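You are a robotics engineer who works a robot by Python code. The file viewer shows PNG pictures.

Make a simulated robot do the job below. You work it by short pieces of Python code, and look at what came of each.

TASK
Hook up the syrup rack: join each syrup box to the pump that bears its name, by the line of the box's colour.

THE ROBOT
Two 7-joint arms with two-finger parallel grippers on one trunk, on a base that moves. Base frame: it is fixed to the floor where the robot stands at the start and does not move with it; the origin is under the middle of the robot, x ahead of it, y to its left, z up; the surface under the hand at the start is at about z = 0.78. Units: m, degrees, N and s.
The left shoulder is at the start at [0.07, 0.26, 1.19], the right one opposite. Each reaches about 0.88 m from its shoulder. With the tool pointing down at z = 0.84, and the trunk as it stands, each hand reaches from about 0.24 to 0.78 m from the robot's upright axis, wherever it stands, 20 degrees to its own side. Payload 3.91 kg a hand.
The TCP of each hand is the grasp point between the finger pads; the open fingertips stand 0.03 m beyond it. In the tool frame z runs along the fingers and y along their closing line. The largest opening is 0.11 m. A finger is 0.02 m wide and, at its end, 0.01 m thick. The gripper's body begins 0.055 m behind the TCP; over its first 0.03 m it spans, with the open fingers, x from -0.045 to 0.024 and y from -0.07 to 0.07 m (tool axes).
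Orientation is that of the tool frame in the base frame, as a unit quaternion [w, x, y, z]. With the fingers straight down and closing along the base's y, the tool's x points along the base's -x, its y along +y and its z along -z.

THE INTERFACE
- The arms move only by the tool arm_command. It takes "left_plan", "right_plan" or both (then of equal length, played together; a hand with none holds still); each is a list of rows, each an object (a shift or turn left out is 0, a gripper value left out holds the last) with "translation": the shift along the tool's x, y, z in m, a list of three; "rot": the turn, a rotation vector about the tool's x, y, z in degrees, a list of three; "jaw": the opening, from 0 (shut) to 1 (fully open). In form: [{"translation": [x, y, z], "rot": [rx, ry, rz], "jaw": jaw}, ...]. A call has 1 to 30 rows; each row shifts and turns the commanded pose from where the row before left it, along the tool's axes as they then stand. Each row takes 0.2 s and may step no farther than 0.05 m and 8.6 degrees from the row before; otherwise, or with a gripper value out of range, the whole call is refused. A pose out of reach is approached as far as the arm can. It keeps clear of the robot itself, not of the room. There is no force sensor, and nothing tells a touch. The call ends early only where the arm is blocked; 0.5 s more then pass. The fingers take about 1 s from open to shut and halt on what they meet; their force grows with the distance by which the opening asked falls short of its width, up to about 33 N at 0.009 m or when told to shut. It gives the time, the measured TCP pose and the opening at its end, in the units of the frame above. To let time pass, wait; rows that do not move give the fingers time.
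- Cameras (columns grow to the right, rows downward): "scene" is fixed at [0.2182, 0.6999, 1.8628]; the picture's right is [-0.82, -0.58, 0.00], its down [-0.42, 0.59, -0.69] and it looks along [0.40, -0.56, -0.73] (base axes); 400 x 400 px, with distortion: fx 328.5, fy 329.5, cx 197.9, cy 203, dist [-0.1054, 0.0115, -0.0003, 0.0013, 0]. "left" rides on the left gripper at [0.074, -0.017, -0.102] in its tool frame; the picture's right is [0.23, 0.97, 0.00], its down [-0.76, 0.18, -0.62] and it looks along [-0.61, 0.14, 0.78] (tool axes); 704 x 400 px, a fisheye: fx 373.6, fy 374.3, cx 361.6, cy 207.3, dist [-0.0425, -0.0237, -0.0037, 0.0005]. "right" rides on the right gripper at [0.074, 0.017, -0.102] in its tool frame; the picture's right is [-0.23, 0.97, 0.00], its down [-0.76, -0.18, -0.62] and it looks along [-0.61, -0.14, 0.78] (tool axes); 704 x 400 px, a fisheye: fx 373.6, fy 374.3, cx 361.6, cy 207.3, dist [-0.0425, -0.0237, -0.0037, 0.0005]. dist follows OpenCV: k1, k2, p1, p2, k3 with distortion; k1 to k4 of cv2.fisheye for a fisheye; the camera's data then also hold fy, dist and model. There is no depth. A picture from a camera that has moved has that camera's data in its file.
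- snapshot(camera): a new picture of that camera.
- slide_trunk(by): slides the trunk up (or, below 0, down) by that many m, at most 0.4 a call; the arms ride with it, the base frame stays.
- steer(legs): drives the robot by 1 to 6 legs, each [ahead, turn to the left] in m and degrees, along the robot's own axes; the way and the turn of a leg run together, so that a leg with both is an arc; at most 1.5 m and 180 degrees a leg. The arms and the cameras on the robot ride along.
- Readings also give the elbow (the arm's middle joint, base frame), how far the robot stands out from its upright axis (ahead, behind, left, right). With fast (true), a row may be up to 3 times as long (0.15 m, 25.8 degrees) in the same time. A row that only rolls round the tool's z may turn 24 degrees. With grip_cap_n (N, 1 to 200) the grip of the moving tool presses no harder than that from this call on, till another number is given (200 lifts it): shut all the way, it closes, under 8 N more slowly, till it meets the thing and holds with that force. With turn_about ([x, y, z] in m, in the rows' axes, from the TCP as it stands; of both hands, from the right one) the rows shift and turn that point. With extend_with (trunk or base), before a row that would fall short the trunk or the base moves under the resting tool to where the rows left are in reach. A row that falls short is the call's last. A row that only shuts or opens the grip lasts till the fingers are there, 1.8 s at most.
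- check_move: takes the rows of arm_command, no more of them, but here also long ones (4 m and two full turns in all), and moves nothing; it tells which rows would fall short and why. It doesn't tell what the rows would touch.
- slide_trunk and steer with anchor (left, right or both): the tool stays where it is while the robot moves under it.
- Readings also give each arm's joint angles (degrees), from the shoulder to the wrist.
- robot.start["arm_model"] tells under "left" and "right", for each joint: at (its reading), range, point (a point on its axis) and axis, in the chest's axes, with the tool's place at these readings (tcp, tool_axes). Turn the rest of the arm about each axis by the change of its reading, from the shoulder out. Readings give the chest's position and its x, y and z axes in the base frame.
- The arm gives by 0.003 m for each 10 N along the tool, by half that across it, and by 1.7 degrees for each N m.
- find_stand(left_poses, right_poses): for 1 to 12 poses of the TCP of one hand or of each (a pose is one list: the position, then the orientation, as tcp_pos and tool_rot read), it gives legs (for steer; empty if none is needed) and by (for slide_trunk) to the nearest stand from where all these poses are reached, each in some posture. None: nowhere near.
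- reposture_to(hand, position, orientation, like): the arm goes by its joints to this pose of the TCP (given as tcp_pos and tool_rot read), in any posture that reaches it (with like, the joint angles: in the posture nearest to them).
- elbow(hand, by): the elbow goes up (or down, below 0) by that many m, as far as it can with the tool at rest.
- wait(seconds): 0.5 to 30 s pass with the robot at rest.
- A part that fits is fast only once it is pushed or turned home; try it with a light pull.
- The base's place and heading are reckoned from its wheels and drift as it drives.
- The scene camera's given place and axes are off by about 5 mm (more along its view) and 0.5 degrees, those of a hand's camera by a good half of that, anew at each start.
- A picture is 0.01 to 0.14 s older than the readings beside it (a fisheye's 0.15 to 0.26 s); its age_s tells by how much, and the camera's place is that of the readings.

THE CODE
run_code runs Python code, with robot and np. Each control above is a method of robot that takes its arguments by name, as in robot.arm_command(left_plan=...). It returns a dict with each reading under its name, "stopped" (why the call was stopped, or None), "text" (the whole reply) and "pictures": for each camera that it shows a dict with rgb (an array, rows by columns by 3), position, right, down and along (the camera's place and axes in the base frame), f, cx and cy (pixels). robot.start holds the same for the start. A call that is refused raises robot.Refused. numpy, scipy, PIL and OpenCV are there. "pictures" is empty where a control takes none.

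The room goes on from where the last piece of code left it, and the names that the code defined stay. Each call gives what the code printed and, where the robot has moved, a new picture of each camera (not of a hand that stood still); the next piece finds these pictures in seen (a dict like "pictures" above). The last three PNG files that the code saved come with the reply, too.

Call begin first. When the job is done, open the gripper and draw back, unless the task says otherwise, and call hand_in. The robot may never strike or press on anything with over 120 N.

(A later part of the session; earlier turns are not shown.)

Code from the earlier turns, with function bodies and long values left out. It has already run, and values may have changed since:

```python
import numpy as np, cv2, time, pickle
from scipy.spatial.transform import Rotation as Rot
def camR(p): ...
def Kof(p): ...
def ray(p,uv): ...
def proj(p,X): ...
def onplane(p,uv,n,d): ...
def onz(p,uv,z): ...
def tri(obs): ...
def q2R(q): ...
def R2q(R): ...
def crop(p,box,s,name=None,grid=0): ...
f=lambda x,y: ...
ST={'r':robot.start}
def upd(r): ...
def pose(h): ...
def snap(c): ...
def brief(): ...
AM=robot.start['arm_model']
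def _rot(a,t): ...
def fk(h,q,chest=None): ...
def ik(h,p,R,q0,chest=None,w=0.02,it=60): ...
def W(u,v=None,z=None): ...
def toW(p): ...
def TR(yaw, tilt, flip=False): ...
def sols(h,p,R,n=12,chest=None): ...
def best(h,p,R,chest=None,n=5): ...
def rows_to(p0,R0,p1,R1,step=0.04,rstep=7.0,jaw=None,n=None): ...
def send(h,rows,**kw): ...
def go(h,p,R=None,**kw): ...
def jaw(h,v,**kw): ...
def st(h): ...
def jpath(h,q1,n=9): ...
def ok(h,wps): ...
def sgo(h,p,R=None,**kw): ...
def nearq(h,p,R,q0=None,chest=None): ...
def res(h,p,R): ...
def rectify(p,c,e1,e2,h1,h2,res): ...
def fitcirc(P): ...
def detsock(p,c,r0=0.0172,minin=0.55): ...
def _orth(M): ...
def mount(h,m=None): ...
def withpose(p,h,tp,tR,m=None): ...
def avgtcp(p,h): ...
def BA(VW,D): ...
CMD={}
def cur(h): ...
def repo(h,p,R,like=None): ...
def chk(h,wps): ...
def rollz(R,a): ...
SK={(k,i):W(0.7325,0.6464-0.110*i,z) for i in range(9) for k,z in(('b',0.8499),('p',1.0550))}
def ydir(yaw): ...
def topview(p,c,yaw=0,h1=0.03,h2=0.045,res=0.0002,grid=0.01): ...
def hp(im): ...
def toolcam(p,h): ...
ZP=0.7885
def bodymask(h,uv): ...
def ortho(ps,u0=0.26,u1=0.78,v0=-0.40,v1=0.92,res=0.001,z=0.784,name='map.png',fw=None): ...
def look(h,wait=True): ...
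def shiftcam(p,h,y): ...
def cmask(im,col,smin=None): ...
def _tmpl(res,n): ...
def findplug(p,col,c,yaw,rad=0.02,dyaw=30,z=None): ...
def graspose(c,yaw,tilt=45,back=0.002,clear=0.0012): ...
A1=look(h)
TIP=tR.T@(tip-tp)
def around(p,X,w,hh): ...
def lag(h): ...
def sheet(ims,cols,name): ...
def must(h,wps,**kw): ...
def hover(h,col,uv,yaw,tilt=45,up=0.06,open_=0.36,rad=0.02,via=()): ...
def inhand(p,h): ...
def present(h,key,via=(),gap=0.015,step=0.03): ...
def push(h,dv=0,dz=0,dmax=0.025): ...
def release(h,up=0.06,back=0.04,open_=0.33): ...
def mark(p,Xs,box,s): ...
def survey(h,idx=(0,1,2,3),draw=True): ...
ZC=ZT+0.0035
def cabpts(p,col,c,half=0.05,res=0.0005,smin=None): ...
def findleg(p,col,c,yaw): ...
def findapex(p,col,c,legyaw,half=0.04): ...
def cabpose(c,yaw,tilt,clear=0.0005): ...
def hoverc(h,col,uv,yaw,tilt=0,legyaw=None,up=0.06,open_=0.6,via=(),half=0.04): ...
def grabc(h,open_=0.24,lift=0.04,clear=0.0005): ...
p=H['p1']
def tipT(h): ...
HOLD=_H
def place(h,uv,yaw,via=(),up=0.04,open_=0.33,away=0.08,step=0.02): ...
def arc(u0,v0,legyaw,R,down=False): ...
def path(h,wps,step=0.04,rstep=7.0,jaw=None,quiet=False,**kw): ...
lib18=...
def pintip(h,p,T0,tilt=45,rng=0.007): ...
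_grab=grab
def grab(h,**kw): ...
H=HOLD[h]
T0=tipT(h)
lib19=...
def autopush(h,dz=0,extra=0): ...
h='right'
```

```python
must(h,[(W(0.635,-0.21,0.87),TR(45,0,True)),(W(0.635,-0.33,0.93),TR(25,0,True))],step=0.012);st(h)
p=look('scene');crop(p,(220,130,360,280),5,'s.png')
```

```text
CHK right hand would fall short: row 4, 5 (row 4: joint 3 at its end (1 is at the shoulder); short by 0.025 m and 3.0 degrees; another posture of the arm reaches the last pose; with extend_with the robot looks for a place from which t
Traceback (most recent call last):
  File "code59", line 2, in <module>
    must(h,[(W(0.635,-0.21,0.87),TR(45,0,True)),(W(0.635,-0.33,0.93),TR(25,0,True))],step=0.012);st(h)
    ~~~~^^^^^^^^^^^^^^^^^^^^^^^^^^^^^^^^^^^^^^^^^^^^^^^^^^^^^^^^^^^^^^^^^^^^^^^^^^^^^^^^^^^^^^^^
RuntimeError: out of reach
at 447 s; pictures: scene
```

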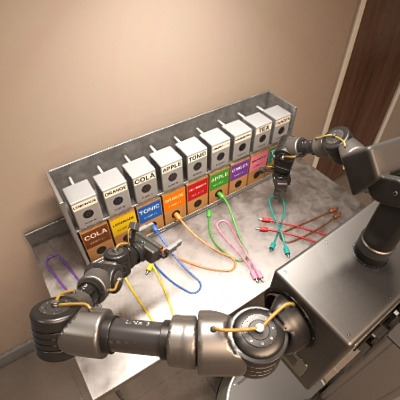

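```python
upd(robot.elbow(hand='right',by=-0.07));st(h)
for wps in([(W(0.635,-0.21,0.87),TR(45,0,True)),(W(0.635,-0.33,0.93),TR(25,0,True))],[(W(0.63,-0.21,0.87),TR(45,0,True)),(W(0.61,-0.29,0.97),TR(25,0,True))]):
    if ok(h,wps): path(h,wps,step=0.012);break
st(h)
p=look('scene');crop(p,(220,130,360,280),5,'s.png')
```

```text
right W [ 0.6077 -0.1398  0.8271] zdir [-0.0019 -0.0041 -1.    ] w 0.0063 q [66.8, 30.9, -68.7, 35.4, -78.4, -18.4, -145.0] elb [ 0.38 -0.15  1.14] chest 1.27
CHK right hand would fall short: row 4, 5 (row 4: joint 3 at its end (1 is at the shoulder); short by 0.025 m and 3.0 degrees; another posture of the arm reaches the last pose; with extend_with the robot looks for a place from which t
OFF right [-0.0042  0.0013 -0.0004] 1.5 deg | 
right W [ 0.6058 -0.2887  0.9696] zdir [ 0.0206 -0.0172 -0.9996] w 0.0063 q [81.2, 35.2, -37.1, 1.2, -78.3, -47.6, -157.3] elb [ 0.39 -0.18  1.26] chest 1.2852
at 454 s; pictures: scene, right, s.png
```

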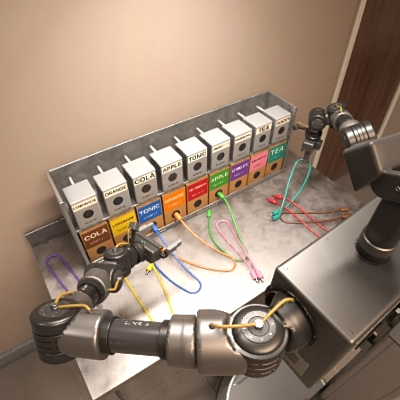

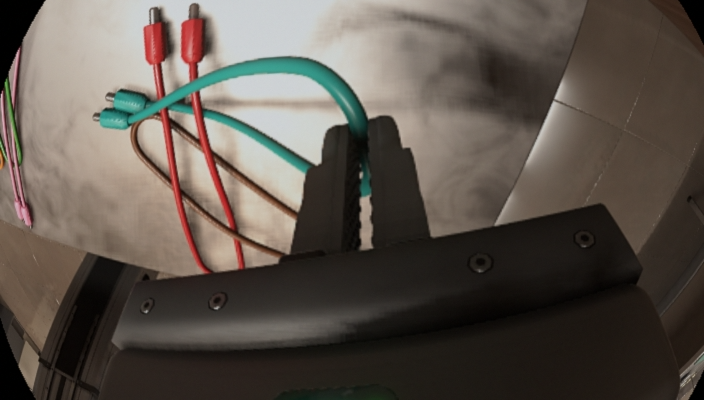

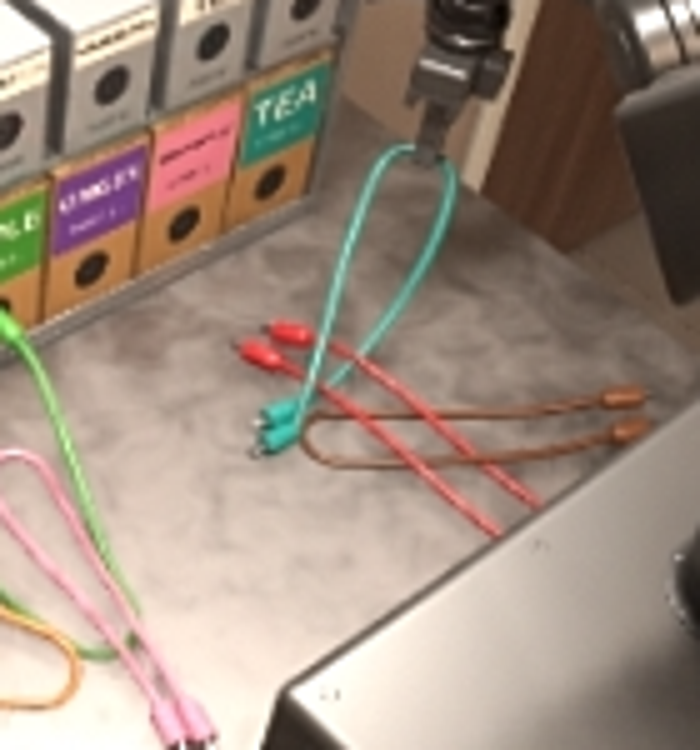

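```python
must(h,[(W(0.57,-0.27,1.05),TR(15,0,True)),(W(0.57,-0.25,1.12),TR(10,0,True))],step=0.012);st(h)
p=look('scene');crop(p,(220,130,360,280),5,'s.png')
```

```text
CHK right hand would fall short: row 1, 2, 3, 4 (row 1: joint 4, 5 at its end (1 is at the shoulder); short by 0.02 m and 2.0 degrees; another posture of the arm reaches the last pose; with extend_with the robot looks for a place from
Traceback (most recent call last):
  File "code61", line 2, in <module>
    must(h,[(W(0.57,-0.27,1.05),TR(15,0,True)),(W(0.57,-0.25,1.12),TR(10,0,True))],step=0.012);st(h)
    ~~~~^^^^^^^^^^^^^^^^^^^^^^^^^^^^^^^^^^^^^^^^^^^^^^^^^^^^^^^^^^^^^^^^^^^^^^^^^^^^^^^^^^^^^^
RuntimeError: out of reach
at 454 s; pictures: scene
```

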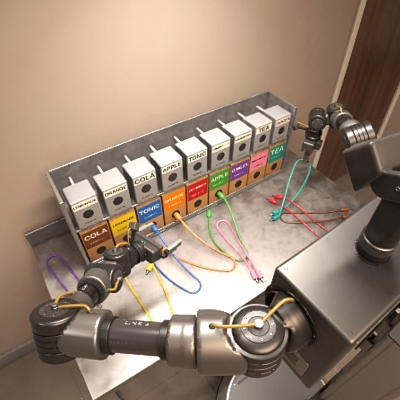

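```python
for tl in(0,20):
  for pos in[(0.57,-0.27,1.03),(0.58,-0.27,1.08)]:
    for x in sols(h,W(pos),TR(20,tl,True),10): print(tl,pos,x[0].round(),round(x[1]),x[2])
```

```text
0 (0.57, -0.27, 1.03) [104.  12. 119.  64.  66.  27.  -7.] 18 [ 0.4203 -0.0866  1.3588]
0 (0.57, -0.27, 1.03) [ 104.   48. -122.   59.  -77.   19.  -98.] 7 [ 0.3343 -0.2467  1.3343]
0 (0.58, -0.27, 1.08) [ 111.   45. -128.   55.  -79.   25. -101.] 5 [ 0.342  -0.2296  1.3659]
0 (0.58, -0.27, 1.08) [-57. 143.  14.  68. -46.  43. -78.] 4 [ 0.3407 -0.2018  1.4254]
20 (0.57, -0.27, 1.03) [107.  14. 119.  78.  68.   4. -21.] 16 [ 0.4137 -0.0969  1.3738]
20 (0.57, -0.27, 1.03) [ 93.  66. -95.  78. -68.   4. -96.] 16 [ 0.2496 -0.3172  1.2887]
20 (0.57, -0.27, 1.03) [-53. 127.  15.  85. -26.  21. -73.] 13 [ 0.2739 -0.2785  1.4026]
20 (0.58, -0.27, 1.08) [-48. 128.  18.  83. -34.  25. -75.] 18 [ 0.2661 -0.2759  1.4211]
20 (0.58, -0.27, 1.08) [113.  14. 119.  77.  68.  11. -19.] 16 [ 0.4019 -0.0976  1.4103]
20 (0.58, -0.27, 1.08) [ 105.   64. -104.   76.  -71.    9.  -95.] 13 [ 0.2579 -0.3097  1.3249]
at 454 s; pictures: none, as the robot has not moved
```

```python
q1=np.array([93,66,-95,78,-68,4,-96.]);jpath(h,q1,6)
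repo(h,W(0.57,-0.27,1.03),TR(20,20,True),q1);st(h)
p=look('scene');crop(p,(220,130,360,280),5,'s.png')
```

```text
[ 0.61 -0.29  0.97] elb [ 0.37 -0.2   1.24] wr [ 0.61 -0.29  1.16]
    [ 0.65 -0.35  1.05] elb [ 0.36 -0.23  1.26] wr [ 0.6  -0.32  1.23]
    [ 0.68 -0.37  1.11] elb [ 0.34 -0.25  1.27] wr [ 0.59 -0.32  1.27]
    [ 0.68 -0.35  1.13] elb [ 0.31 -0.27  1.28] wr [ 0.58 -0.31  1.28]
    [ 0.65 -0.31  1.09] elb [ 0.28 -0.3   1.29] wr [ 0.55 -0.3   1.26]
    [ 0.57 -0.27  1.03] elb [ 0.25 -0.32  1.29] wr [ 0.51 -0.29  1.21]
Traceback (most recent call last):
  File "code63", line 3, in <module>
    repo(h,W(0.57,-0.27,1.03),TR(20,20,True),q1);st(h)
    ~~~~^^^^^^^^^^^^^^^^^^^^^^^^^^^^^^^^^^^^^^^^
Refused: it found no way there; nothing moved
at 454 s; pictures: scene
```

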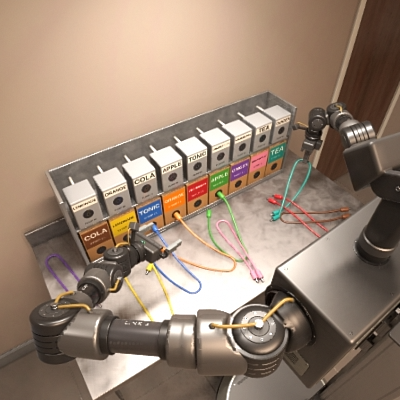

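```python
print(h in CMD)
for pos,yw,tl in[((0.606,-0.289,0.97),25,15),((0.606,-0.289,0.97),-10,20),((0.60,-0.289,0.99),-20,25),((0.58,-0.26,0.95),25,0),((0.58,-0.26,0.93),20,15),((0.57,-0.27,0.97),0,10)]:
    print(pos,yw,tl,chk(h,[(W(pos),TR(yw,tl,True))])['text'][:150])
```

```text
False
(0.606, -0.289, 0.97) 25 15 every row is in reach
(0.606, -0.289, 0.97) -10 20 every row is in reach
(0.6, -0.289, 0.99) -20 25 every row is in reach
(0.58, -0.26, 0.95) 25 0 right hand would fall short: row 1 (row 1: joint 5 at its end (1 is at the shoulder); short by 0.03 m and 0.0 degrees; another posture of the arm reac
(0.58, -0.26, 0.93) 20 15 right hand would fall short: row 2 (row 2: joint 5, 6, 7 at its end (1 is at the shoulder); short by 0.01 m and 3.0 degrees; another posture of the ar
(0.57, -0.27, 0.97) 0 10 right hand would fall short: row 2, 3, 4 (row 2: joint 5, 6 at its end (1 is at the shoulder); short by 0.005 m and 3.0 degrees; another posture of th
at 454 s; pictures: scene
```

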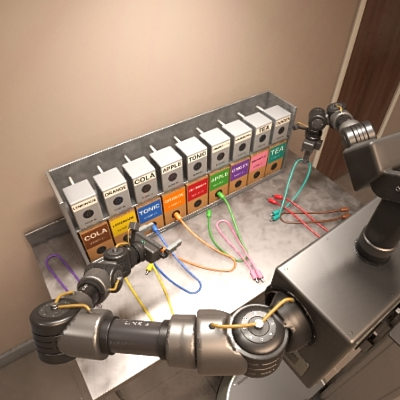

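```python
go(h,W(0.606,-0.289,0.975),TR(0,22,True),step=0.012,rstep=4);st(h)
upd(robot.elbow(hand='right',by=0.08));st(h)
```

```text
right W [ 0.6046 -0.2897  0.9773] zdir [ 0.3742 -0.0007 -0.9273] w 0.0063 q [51.0, 19.3, 56.2, 60.9, -81.5, -104.5, -155.1] elb [ 0.35 -0.13  1.08] chest 1.2858
right W [ 0.6049 -0.2899  0.9777] zdir [ 0.3724 -0.0011 -0.9281] w 0.0063 q [51.1, 19.3, 56.2, 60.8, -81.5, -104.6, -155.1] elb [ 0.35 -0.13  1.08] chest 1.2858
at 458 s; pictures: scene, right
```

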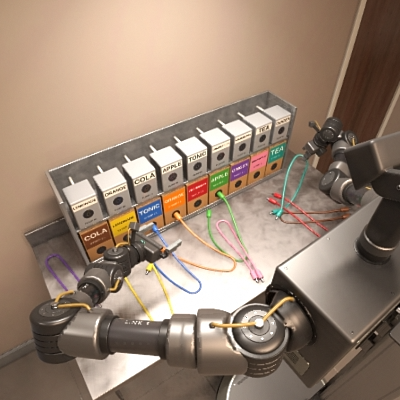

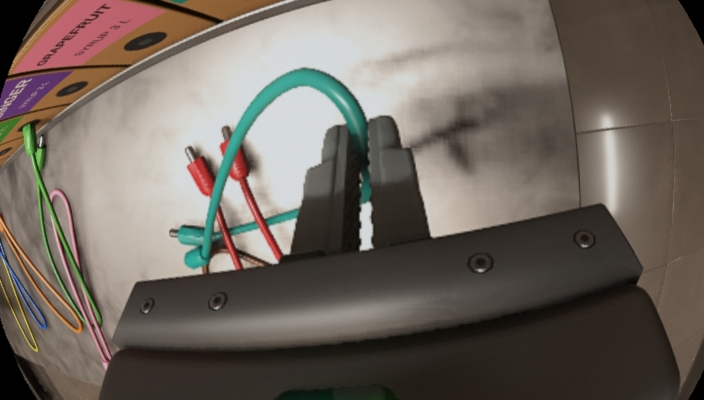

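```python
lib20 = r'''
def selfmotion(h,p,R,q0,sign,n=60,step=4,chest=None):
    q=np.array(q0,float);out=[];prev=None
    for k in range(n):
        for _ in range(4):
            pp,RR,P,A=fk(h,q,chest);e=np.r_[p-pp,0.3*Rot.from_matrix(R@RR.T).as_rotvec()];J=np.r_[np.cross(A,pp-P).T,0.3*A.T]
            q=q+np.degrees(np.linalg.pinv(J,1e-4)@e)
        out.append((q.copy(),toW(P[3])));N=np.linalg.svd(J)[2][-1]
        N=N*np.sign(N[2]*sign) if prev is None else N*np.sign(N@prev);prev=N;q=q+step*N
    return out
def margin(h,q): rg=np.array(AM[h]['range']);return np.minimum(q-rg[:,0],rg[:,1]-q).min()
'''
open('lib20.py','w').write(lib20); exec(lib20)
for yw,tl in((0,22),(-10,40)):
    print(yw,tl)
    for q,e in selfmotion(h,pose(h)[0],TR(yw,tl,True),ST['r']['right_joint angles'],-1,70)[::6]: print(q.round(),round(margin(h,q)),e.round(2))
```

```text
0 22
[  51.   19.   56.   61.  -81. -104. -155.] 3 [ 0.35 -0.13  1.08]
[  48.   17.   54.   68.  -65. -104. -170.] 2 [ 0.34 -0.11  1.06]
[  46.   15.   50.   73.  -47. -103. -184.] -12 [ 0.33 -0.1   1.05]
[  43.   15.   45.   76.  -28. -102. -198.] -26 [ 0.33 -0.1   1.04]
[  42.   15.   39.   77.   -9. -102. -211.] -39 [ 0.32 -0.1   1.03]
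[  41.   16.   33.   77.   10. -102. -225.] -53 [ 0.32 -0.1   1.03]
[  41.   18.   27.   76.   29. -102. -238.] -66 [ 0.32 -0.11  1.04]
[  43.   19.   21.   73.   47. -103. -252.] -80 [ 0.32 -0.12  1.05]
[  45.   21.   15.   68.   65. -104. -266.] -94 [ 0.33 -0.13  1.06]
[  49.   23.   11.   61.   81. -104. -280.] -108 [ 0.34 -0.13  1.08]
[  53.   23.   11.   53.   96. -102. -297.] -125 [ 0.36 -0.13  1.1 ]
[  58.   19.   24.   50.  100.  -90. -309.] -137 [ 0.38 -0.12  1.13]
-10 40
[  36.   19.   47.   80.  -74.  -79. -144.] 10 [ 0.29 -0.13  1.01]
[  33.   27.   35.   79.  -77.  -69. -129.] 7 [ 0.26 -0.17  1.02]
[  30.   36.   21.   80.  -75.  -58. -116.] 9 [ 0.24 -0.22  1.04]
[  29.   46.    6.   82.  -69.  -48. -105.] 15 [ 0.22 -0.26  1.07]
[ 31.  55. -11.  83. -62. -39. -96.] 22 [ 0.21 -0.29  1.11]
[ 37.  62. -29.  85. -55. -32. -88.] 29 [ 0.2  -0.31  1.15]
[ 47.  67. -48.  86. -49. -27. -82.] 35 [ 0.21 -0.32  1.19]
[ 59.  69. -67.  86. -44. -24. -77.] 40 [ 0.21 -0.33  1.21]
[ 72.  70. -86.  87. -39. -21. -72.] 45 [ 0.22 -0.33  1.24]
[  85.   70. -104.   88.  -34.  -19.  -68.] 43 [ 0.22 -0.33  1.26]
[  97.   68. -123.   88.  -28.  -17.  -63.] 24 [ 0.24 -0.32  1.29]
[ 108.   64. -142.   89.  -21.  -15.  -56.] 5 [ 0.25 -0.31  1.32]
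at 458 s; pictures: none, as the robot has not moved
```

```python
lib21 = r'''
def jdev(h,q1,n=11):
    q0=np.array(ST['r'][h+'_joint angles']);P=np.array([fk(h,q0+(q1-q0)*s)[0] for s in np.linspace(0,1,n)])
    return np.linalg.norm(P-np.linspace(P[0],P[-1],n),axis=1).max()
def swing(h,j3,stride=14):
    """swing the elbow at a resting tool until joint 3 is near j3"""
    p,R=cur(h);q0=np.array(ST['r'][h+'_joint angles']);sm=selfmotion(h,p,R,q0,np.sign(j3-q0[2]),90);L=[]
    for q,e in sm:
        if margin(h,q)<2 and L: break
        L.append(q)
        if abs(q[2]-j3)<3: break
    idx=list(range(stride,len(L)-3,stride))+[len(L)-1]
    for i in idx:
        assert jdev(h,L[i])<0.04
        repo(h,p,R,L[i])
'''
open('lib21.py','w').write(lib21); exec(lib21)
must(h,[(W(0.605,-0.29,0.977),TR(-10,40,True))],step=0.012,rstep=4);st(h)
swing(h,-95);st(h)
```

```text
right W [ 0.6052 -0.2902  0.9786] zdir [ 0.6316 -0.1111 -0.7673] w 0.0063 q [36.8, 17.5, 49.0, 80.9, -71.1, -80.9, -149.4] elb [ 0.29 -0.12  1.02] chest 1.2859
right W [ 0.6056 -0.2903  0.9777] zdir [ 0.6335 -0.1111 -0.7657] w 0.0063 q [77.5, 70.4, -93.6, 87.3, -37.1, -20.2, -70.2] elb [ 0.22 -0.33  1.25] chest 1.2864
at 466 s; pictures: scene, right
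```

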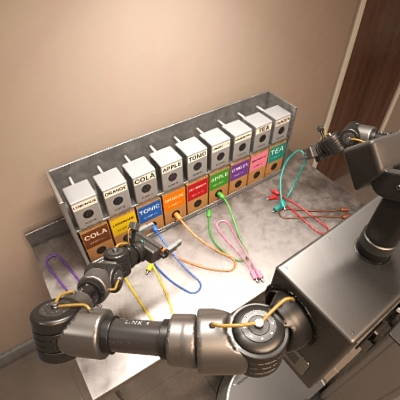

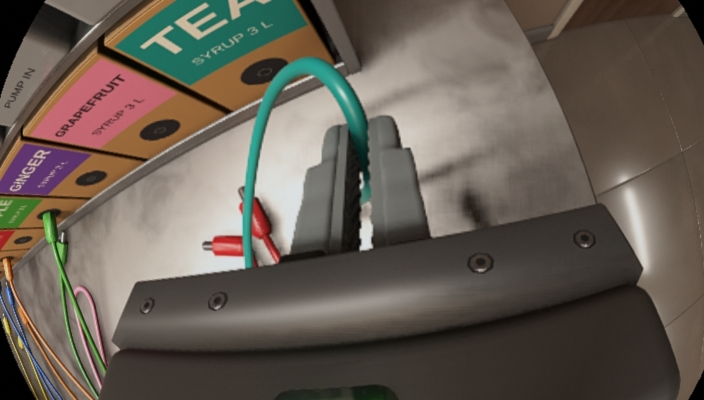

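```python
must(h,[(W(0.60,-0.31,1.06),TR(-10,30,True)),(W(0.59,-0.28,1.16),TR(-10,22,True))],step=0.012);st(h)
upd(robot.wait(seconds=2))
p=look('scene');crop(p,(220,110,360,260),5,'s.png')
```

```text
right W [ 0.5897 -0.2819  1.1595] zdir [ 0.368  -0.0637 -0.9276] w 0.0063 q [112.4, 60.3, -99.3, 74.7, -83.0, -1.4, -65.1] elb [ 0.27 -0.3   1.35] chest 1.2763
at 474 s; pictures: scene, right, s.png
```

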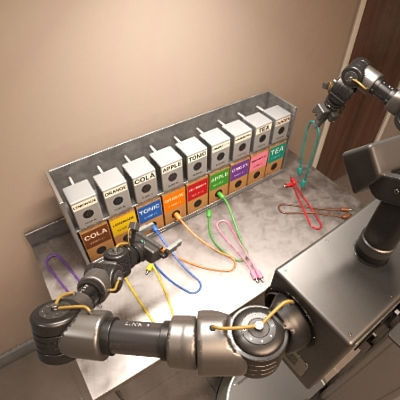

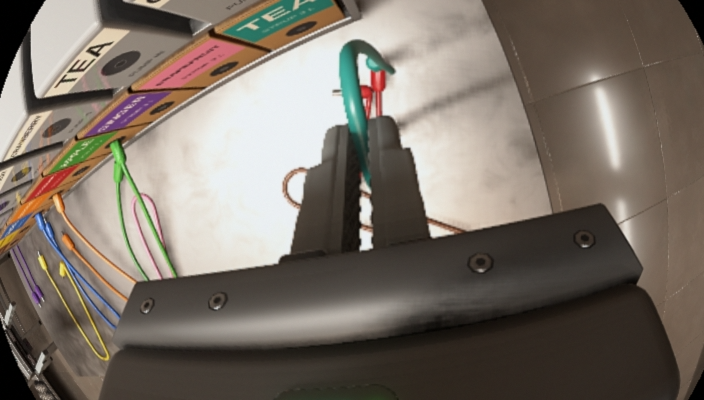

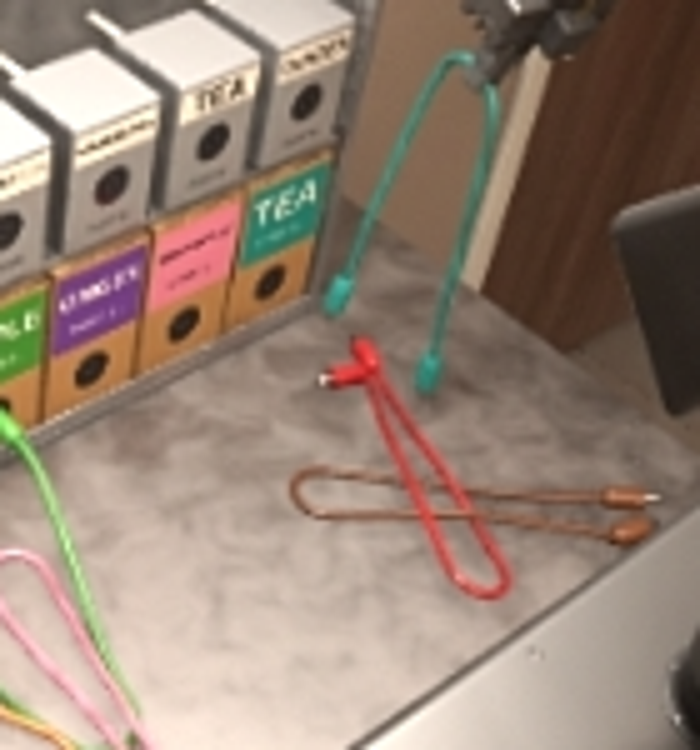

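```python
lib22 = r'''
def downpath(v,R,u0=0.60,u1=0.33,v1=None):
    v1=v if v1 is None else v1
    k=(u0-u1)/0.295;pts=[(0,1.148),(0.035,1.12),(0.115,1.08),(0.195,1.01),(0.255,0.92),(0.29,0.84),(0.295,0.8115)]
    return [(W(u0-a*k,v+(v1-v)*a/0.295,z),R) for a,z in pts]
def laydown(h,pre,dn,away=True):
    assert ok(h,pre+dn)
    path(h,pre,step=0.02,rstep=4);path(h,dn[:1],step=0.008);upd(robot.wait(seconds=4));assert h in CMD
    path(h,dn[1:],step=0.015);jaw(h,0.22);p,R=cur(h);go(h,p+[0,0,0.09],R,step=0.02)
'''
open('lib22.py','w').write(lib22); exec(lib22)
R1=TR(-90,0,True)
laydown(h,[(W(0.57,-0.15,1.17),TR(-30,18,True)),(W(0.57,-0.02,1.17),R1)],downpath(-0.02,R1,0.60,0.33));st(h)
go(h,W(0.42,0.05,1.0),TR(-30,15,True),jaw=1.0)
survey('right',(1,0,3,2),False);go('left',W(0.55,0.5,1.03),TR(-20,35,True));survey('left',(3,2,1,0))
```

```text
right W [ 0.3288 -0.0194  0.8995] zdir [-0.     -0.0072 -1.    ] w 0.0243 q [91.3, 45.2, -123.2, 135.4, -65.7, -21.5, 86.4] elb [ 0.35 -0.23  1.26] chest 1.2724
OFF right [ 0.002  -0.0015  0.0032] 0.3 deg | 
OFF right [ 0.      0.0015 -0.0043] 0.2 deg |
at 520 s; pictures: scene, right, left, map.png
```

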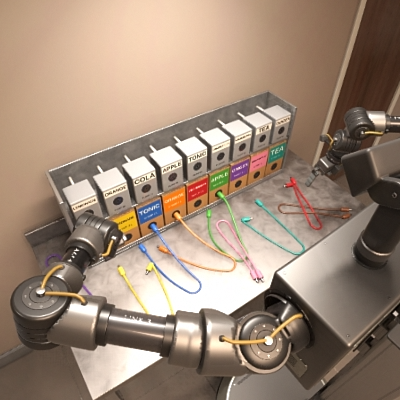

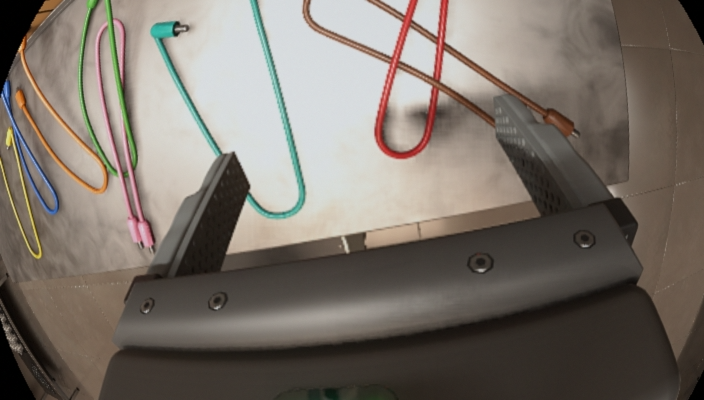

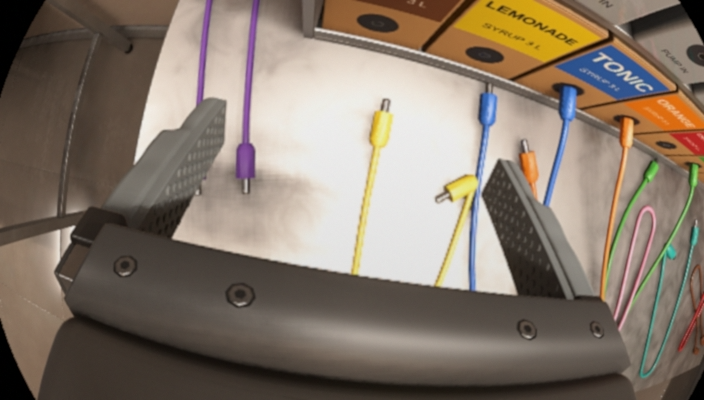

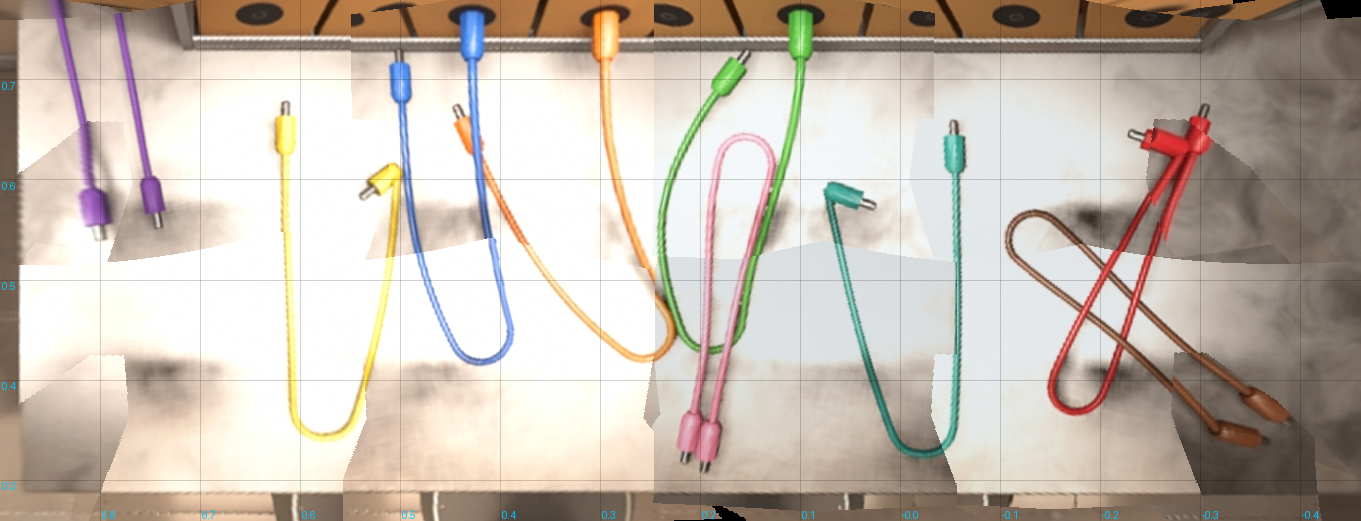

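```python
h='right'
hoverc(h,'red',(0.369,-0.172),-112,0,legyaw=-22,via=[(W(0.42,-0.17,0.97),TR(-55,8,True))],open_=0.45,half=0.03)
grabc(h,lift=0.02);st(h)
```

```text
cable [ 0.3731 -0.1662  0.783 ] -112
lag [ 0.8 -0.1  0.1] w 0.0064 0.0064
right W [ 0.3728 -0.1666  0.8299] zdir [ 0.  0. -1.] w 0.0064 q [84.0, 64.9, -121.8, 110.7, -55.3, -14.9, 65.2] elb [ 0.25 -0.32  1.23] chest 1.264
at 530 s; pictures: scene, right, hov.png, grab.png
```

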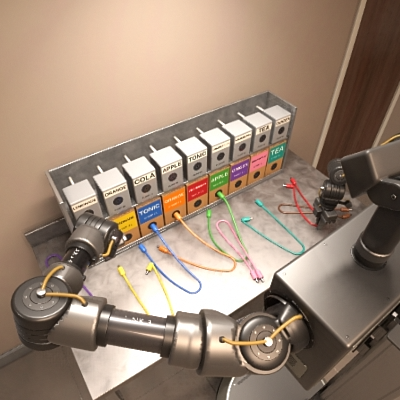

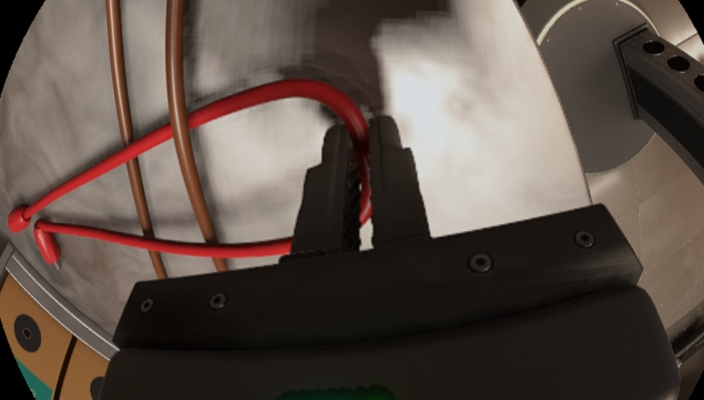

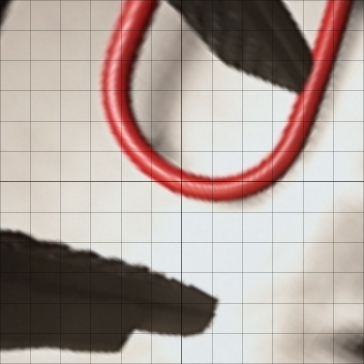

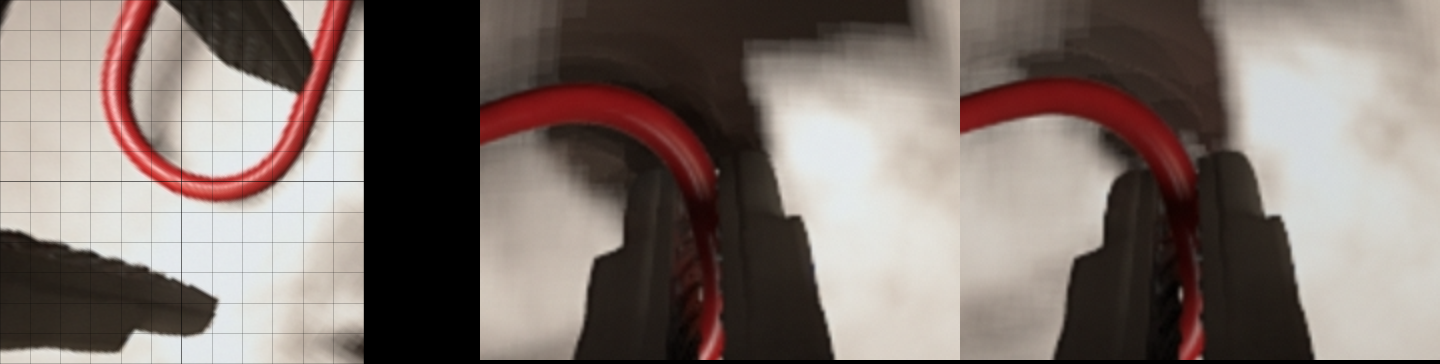

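```python
R0=HOLD[h]['R']
must(h,[(W(0.385,-0.17,0.87),R0),(W(0.42,-0.18,0.96),R0),(W(0.46,-0.19,1.05),R0),(W(0.49,-0.19,1.12),R0),(W(0.49,-0.17,1.18),R0)],step=0.012);st(h)
upd(robot.wait(seconds=2))
p=look('scene');crop(p,(230,130,370,270),5,'s.png')
```

```text
right W [ 0.4894 -0.1709  1.1818] zdir [ 0.  0. -1.] w 0.0064 q [138.5, 48.7, -134.4, 96.3, -82.4, 28.9, 60.6] elb [ 0.26 -0.25  1.45] chest 1.2653
at 543 s; pictures: scene, right, s.png
```

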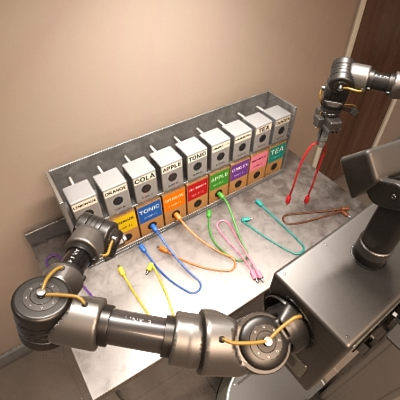

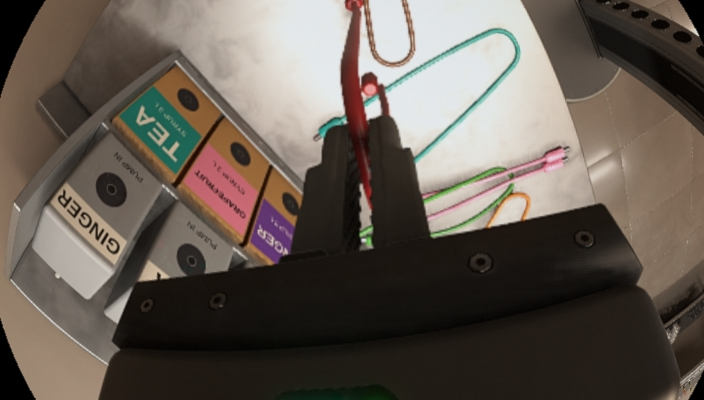

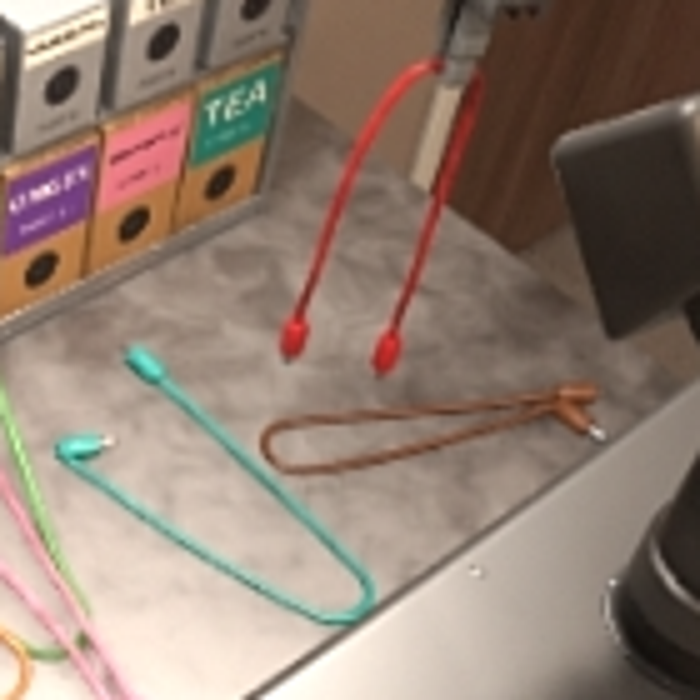

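```python
R1=TR(-87,0,True)
laydown(h,[(W(0.50,0.0,1.18),TR(-100,0,True)),(W(0.53,0.30,1.18),R1)],downpath(0.303,R1,0.575,0.32,0.285));st(h)
go(h,W(0.42,0.12,1.0),TR(-30,15,True),jaw=1.0)
survey('right',(1,0,3,2),False);survey('left',(3,2))
```

```text
right W [0.3182 0.2838 0.9005] zdir [-0.0034  0.0021 -1.    ] w 0.0244 q [89.7, -7.5, -113.8, 114.8, -68.2, -10.0, 118.7] elb [0.43 0.1  1.26] chest 1.2717
at 584 s; pictures: scene, right, left, map.png
```

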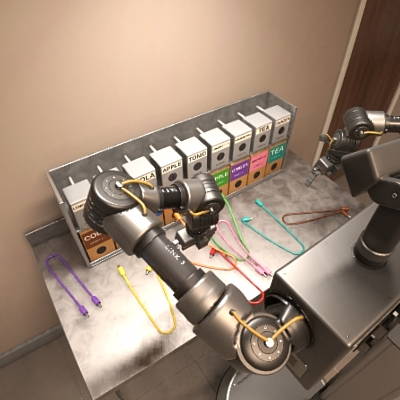

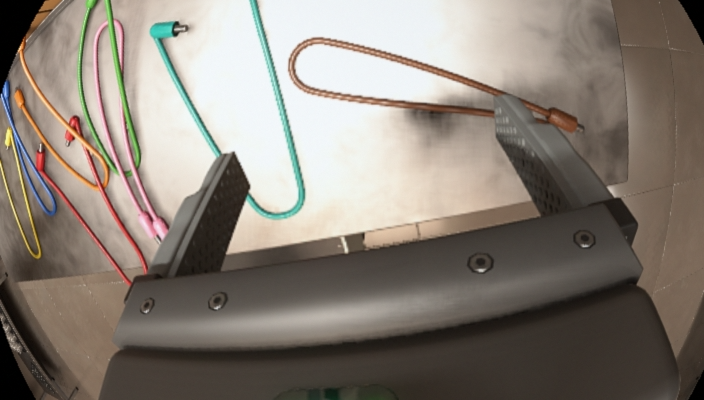

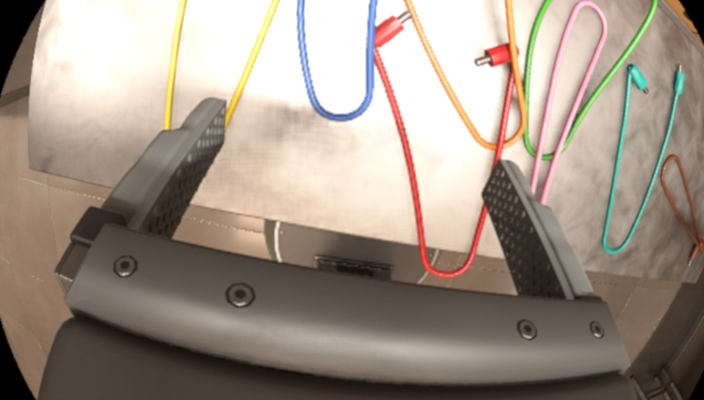

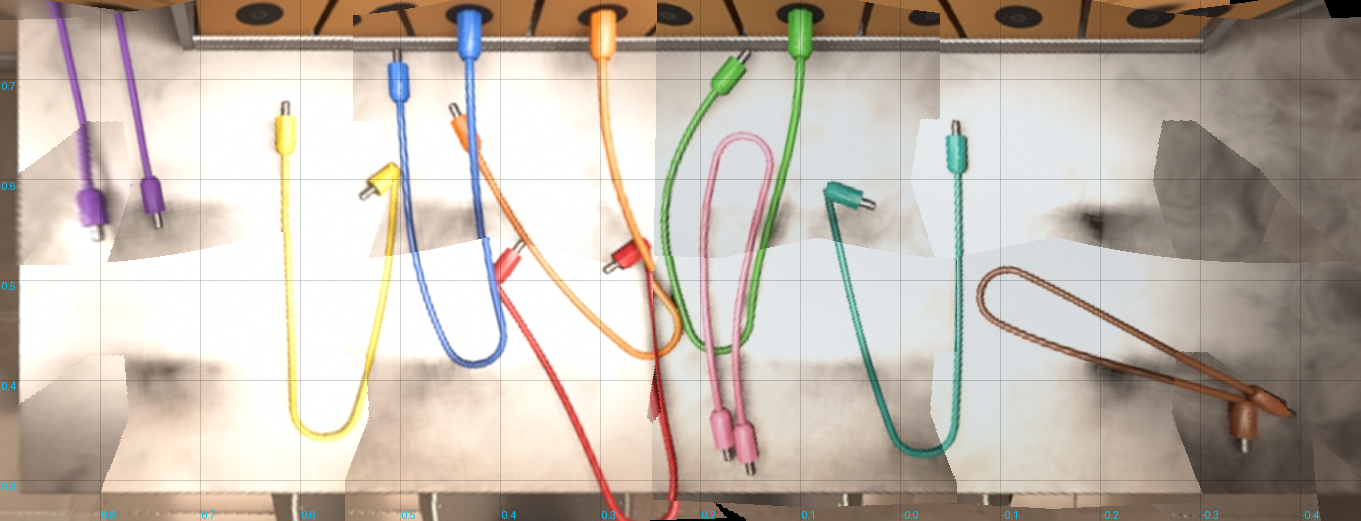

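```python
h='left'
p=hover(h,'red',(0.515,0.39),-40,via=[(W(0.48,0.42,0.97),TR(-20,35,True))],open_=0.6,up=0.08)
topview(p,HOLD[h]['c'],HOLD[h]['yaw'],0.06,0.06,0.0002).save('l.png')
```

```text
plug [0.5149 0.3935 0.7885] -31.3 0.59
at 587 s; pictures: scene, left, l.png
```

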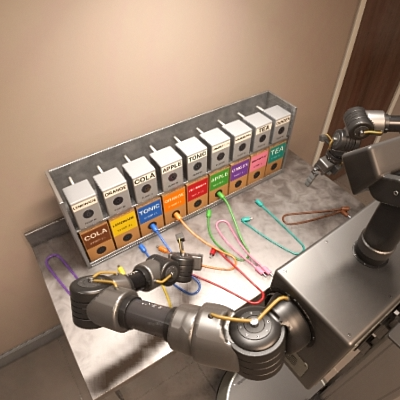

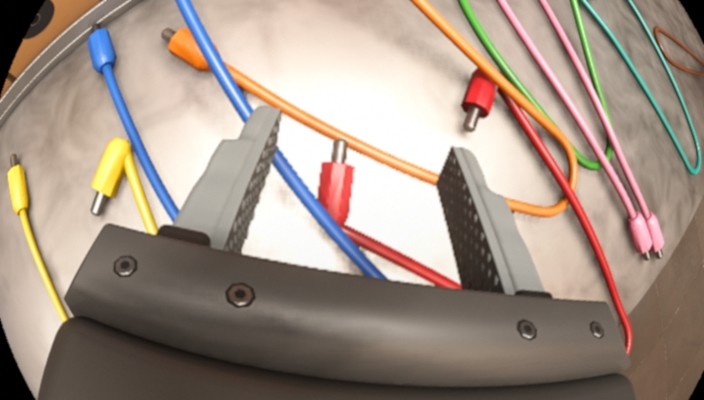

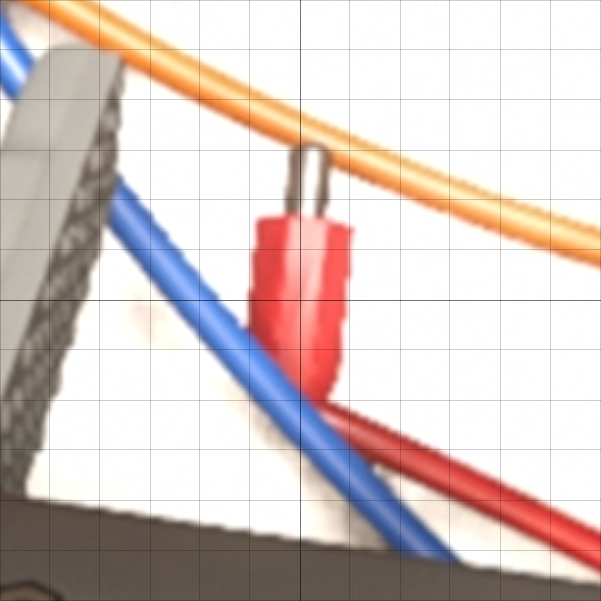

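```python
hoverc(h,'red',(0.455,0.375),30,8,via=[(W(0.47,0.39,0.90),TR(0,25,True))],open_=0.4)
grabc(h,open_=0.2,lift=0.004)
H=HOLD[h];P=H['P'];R=H['R']
must(h,[(P+W(-0.085,-0.035,0.004),R),(P+W(-0.085,-0.035,0.001),R)],step=0.012);jaw(h,0.2);go(h,P+W(-0.07,-0.03,0.09),R,step=0.02)
go(h,W(0.45,0.36,0.97),TR(10,25,True),jaw=1.0)
```

```text
cable [0.4545 0.3759 0.783 ] 32.4
OFF left [0.0012 0.0008 0.0047] 1.0 deg | 
lag [1.2 0.8 4.7] w 0.0069 0.0065
at 604 s; pictures: scene, left, hov.png, grab.png
```

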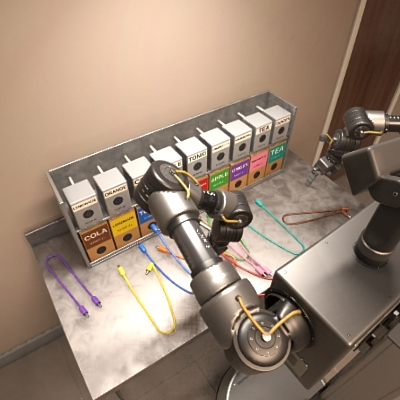

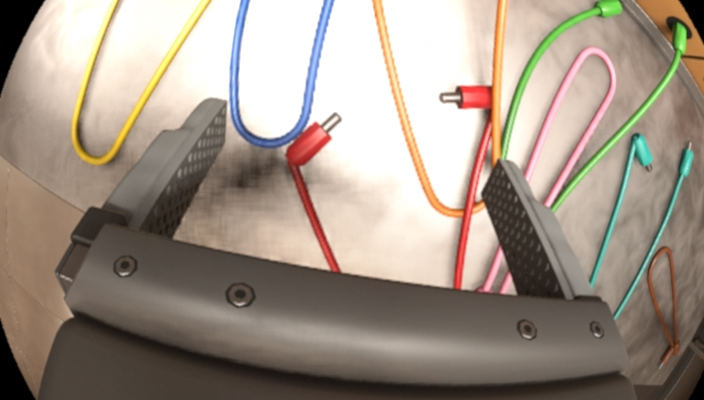

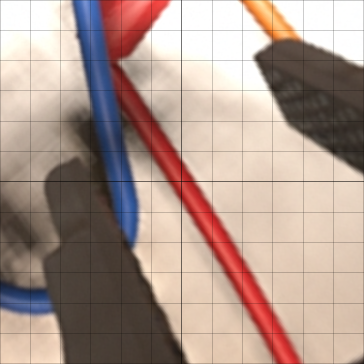

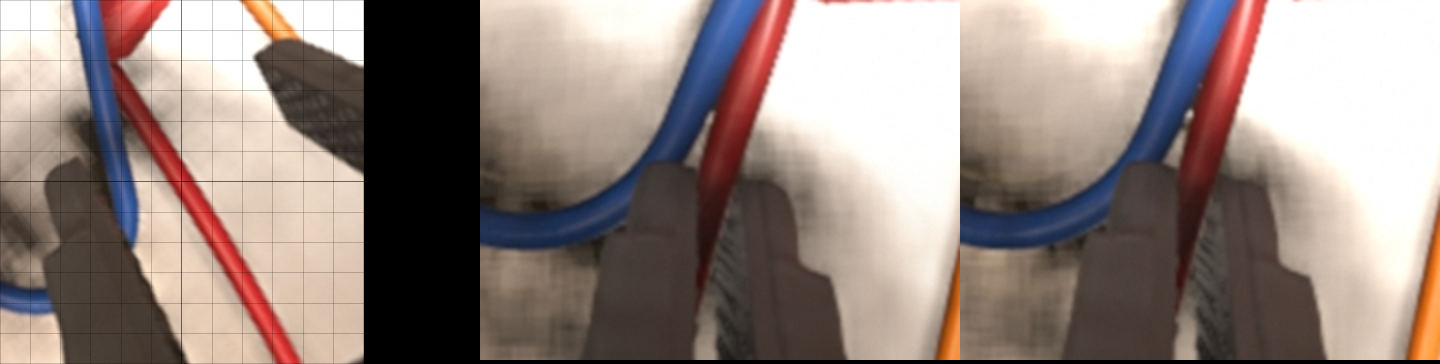

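```python
q=look(h,False);c=onz(q,(309,143),ZP)[0];t=onz(q,(340,115),ZP)[0];d=toW(t-c);yw=np.degrees(np.arctan2(d[1],d[0]));print(toW(c),yw)
p=hover(h,'red',toW(c)[:2],yw,open_=0.6,up=0.08)
topview(p,HOLD[h]['c'],HOLD[h]['yaw'],0.06,0.06,0.0002).save('l.png')
```

```text
[0.4428 0.3835 0.7885] -26.391607177384735
plug [0.4302 0.3787 0.7885] -22.3 0.75
at 607 s; pictures: scene, left, l.png
```

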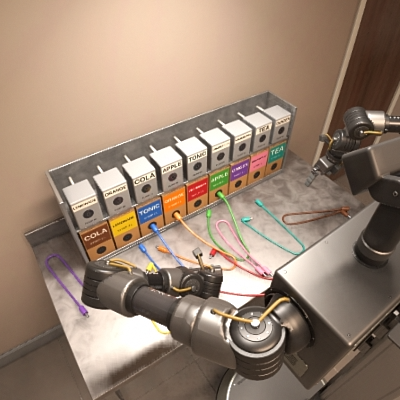

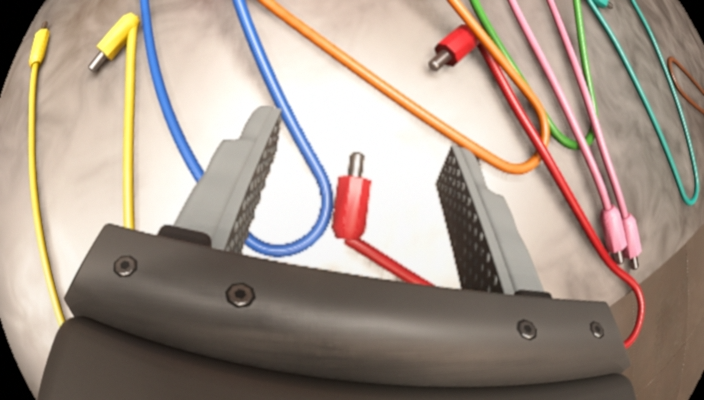

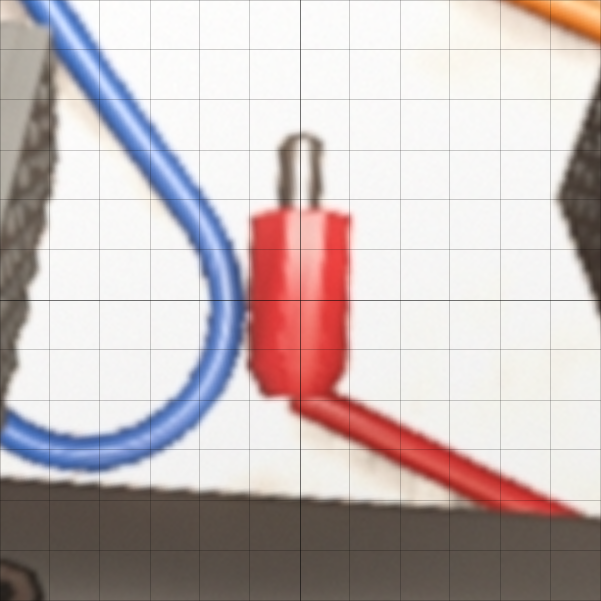

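```python
lib23 = r'''
def sweep(h,pts,yaw,tilt=5,clear=0.0008,step=0.01):
    Ps=[cabpose(W(u,v,ZC),yaw,tilt,clear) for u,v in pts];R=Ps[0][1]
    must(h,[(Ps[0][0]+[0,0,0.04],R)],jaw=0.0,step=0.02);jaw(h,0);must(h,[(Ps[0][0],R)],step=0.008);l=lag(h);print('lag',l)
    if l[2]<3: must(h,[(P,R) for P,_ in Ps[1:]],step=step)
    must(h,[(cur(h)[0]+[0,0,0.07],R)],step=0.02)
'''
open('lib23.py','w').write(lib23); exec(lib23)
c=HOLD[h]['c'];yw=HOLD[h]['yaw'];a=toW(c+0.040*ydir(yw+90)-0.002*ydir(yw));print(a)
sweep(h,[a[:2],(a[0]+0.002,a[1]+0.065)],-15)
p=hover(h,'red',toW(c)[:2],yw,open_=0.6,up=0.08)
topview(p,HOLD[h]['c'],HOLD[h]['yaw'],0.06,0.06,0.0003).save('l.png')
```

```text
[0.4435 0.4165 0.7885]
lag [1.1 1.  1.2]
plug [0.4313 0.3788 0.7885] -22.1 0.74
at 616 s; pictures: scene, left, l.png
```

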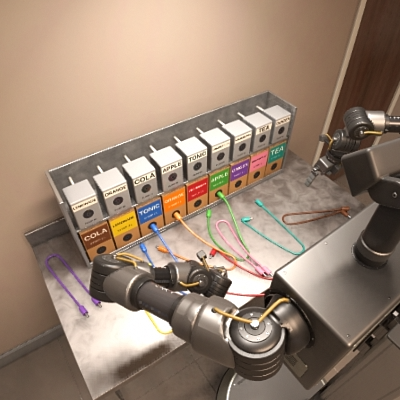

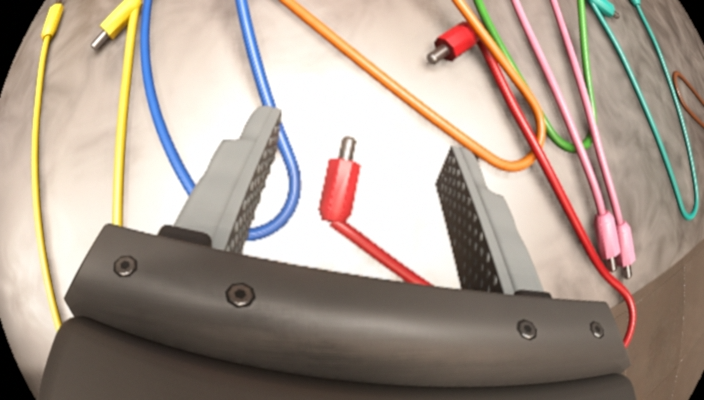

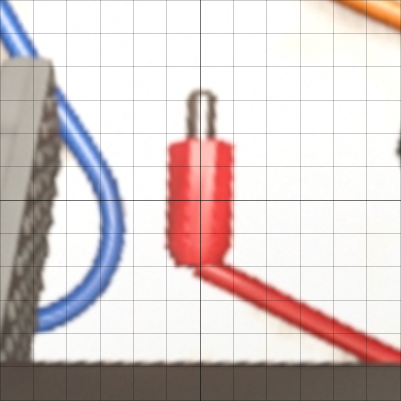

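```python
jaw(h,0.255);grab(h,lift=0.04,dy=-0.002)
RI=TR(0,45,True);Pin=SK[('b',4)]-RI@tipT(h)
print(ok(h,[(W(0.5,0.3,0.95),RI),(Pin-W(0.04,0,0),RI),(Pin+W(0.027,0,0),RI)]))
```

```text
grip w 0.0181 lag [-0.3 -1.   0.7] centre in tool [-0.0006  0.0012  0.0277] dyaw 4.5 score 0.72
lifted w 0.0181
tip [ 0.0221 -0.0002  0.0504] shift [0. 0. 0.]
True
at 622 s; pictures: scene, left, grab.png
```

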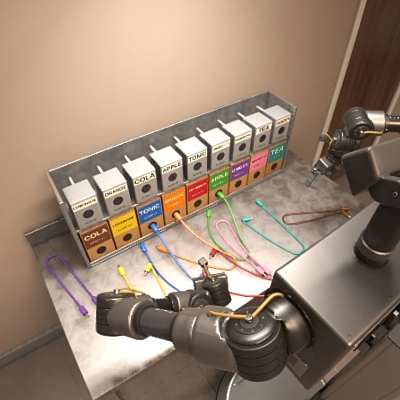

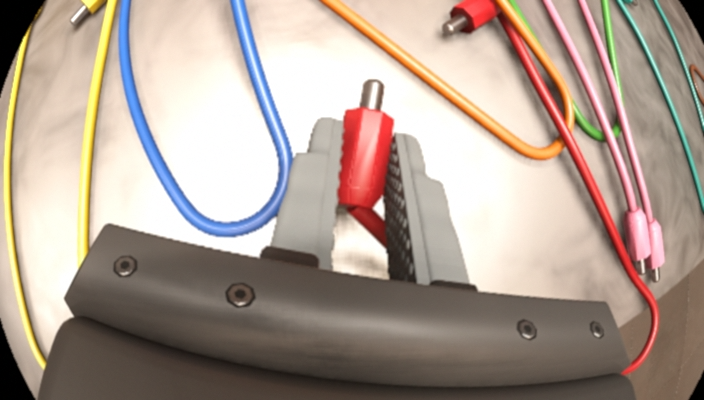

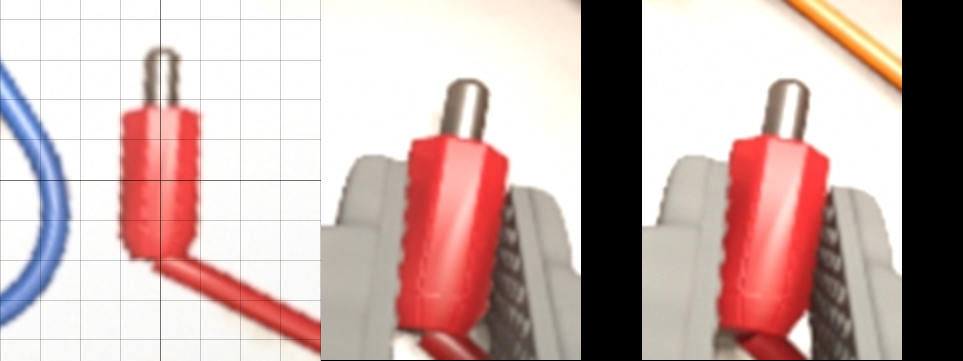

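```python
go('right',W(0.45,0.02,1.05),TR(70,60,True))
must(h,[(W(0.42,0.48,0.98),TR(-20,35,True)),(W(0.42,0.70,1.12),TR(-10,25,True))],step=0.02);st(h)
```

```text
left W [0.4173 0.6999 1.1194] zdir [ 0.4165 -0.0784 -0.9058] w 0.0181 q [117.6, 75.6, -101.6, 132.2, -79.0, -2.5, -44.1] elb [0.16 0.89 1.33] chest 1.2758
at 631 s; pictures: scene, right, left
```

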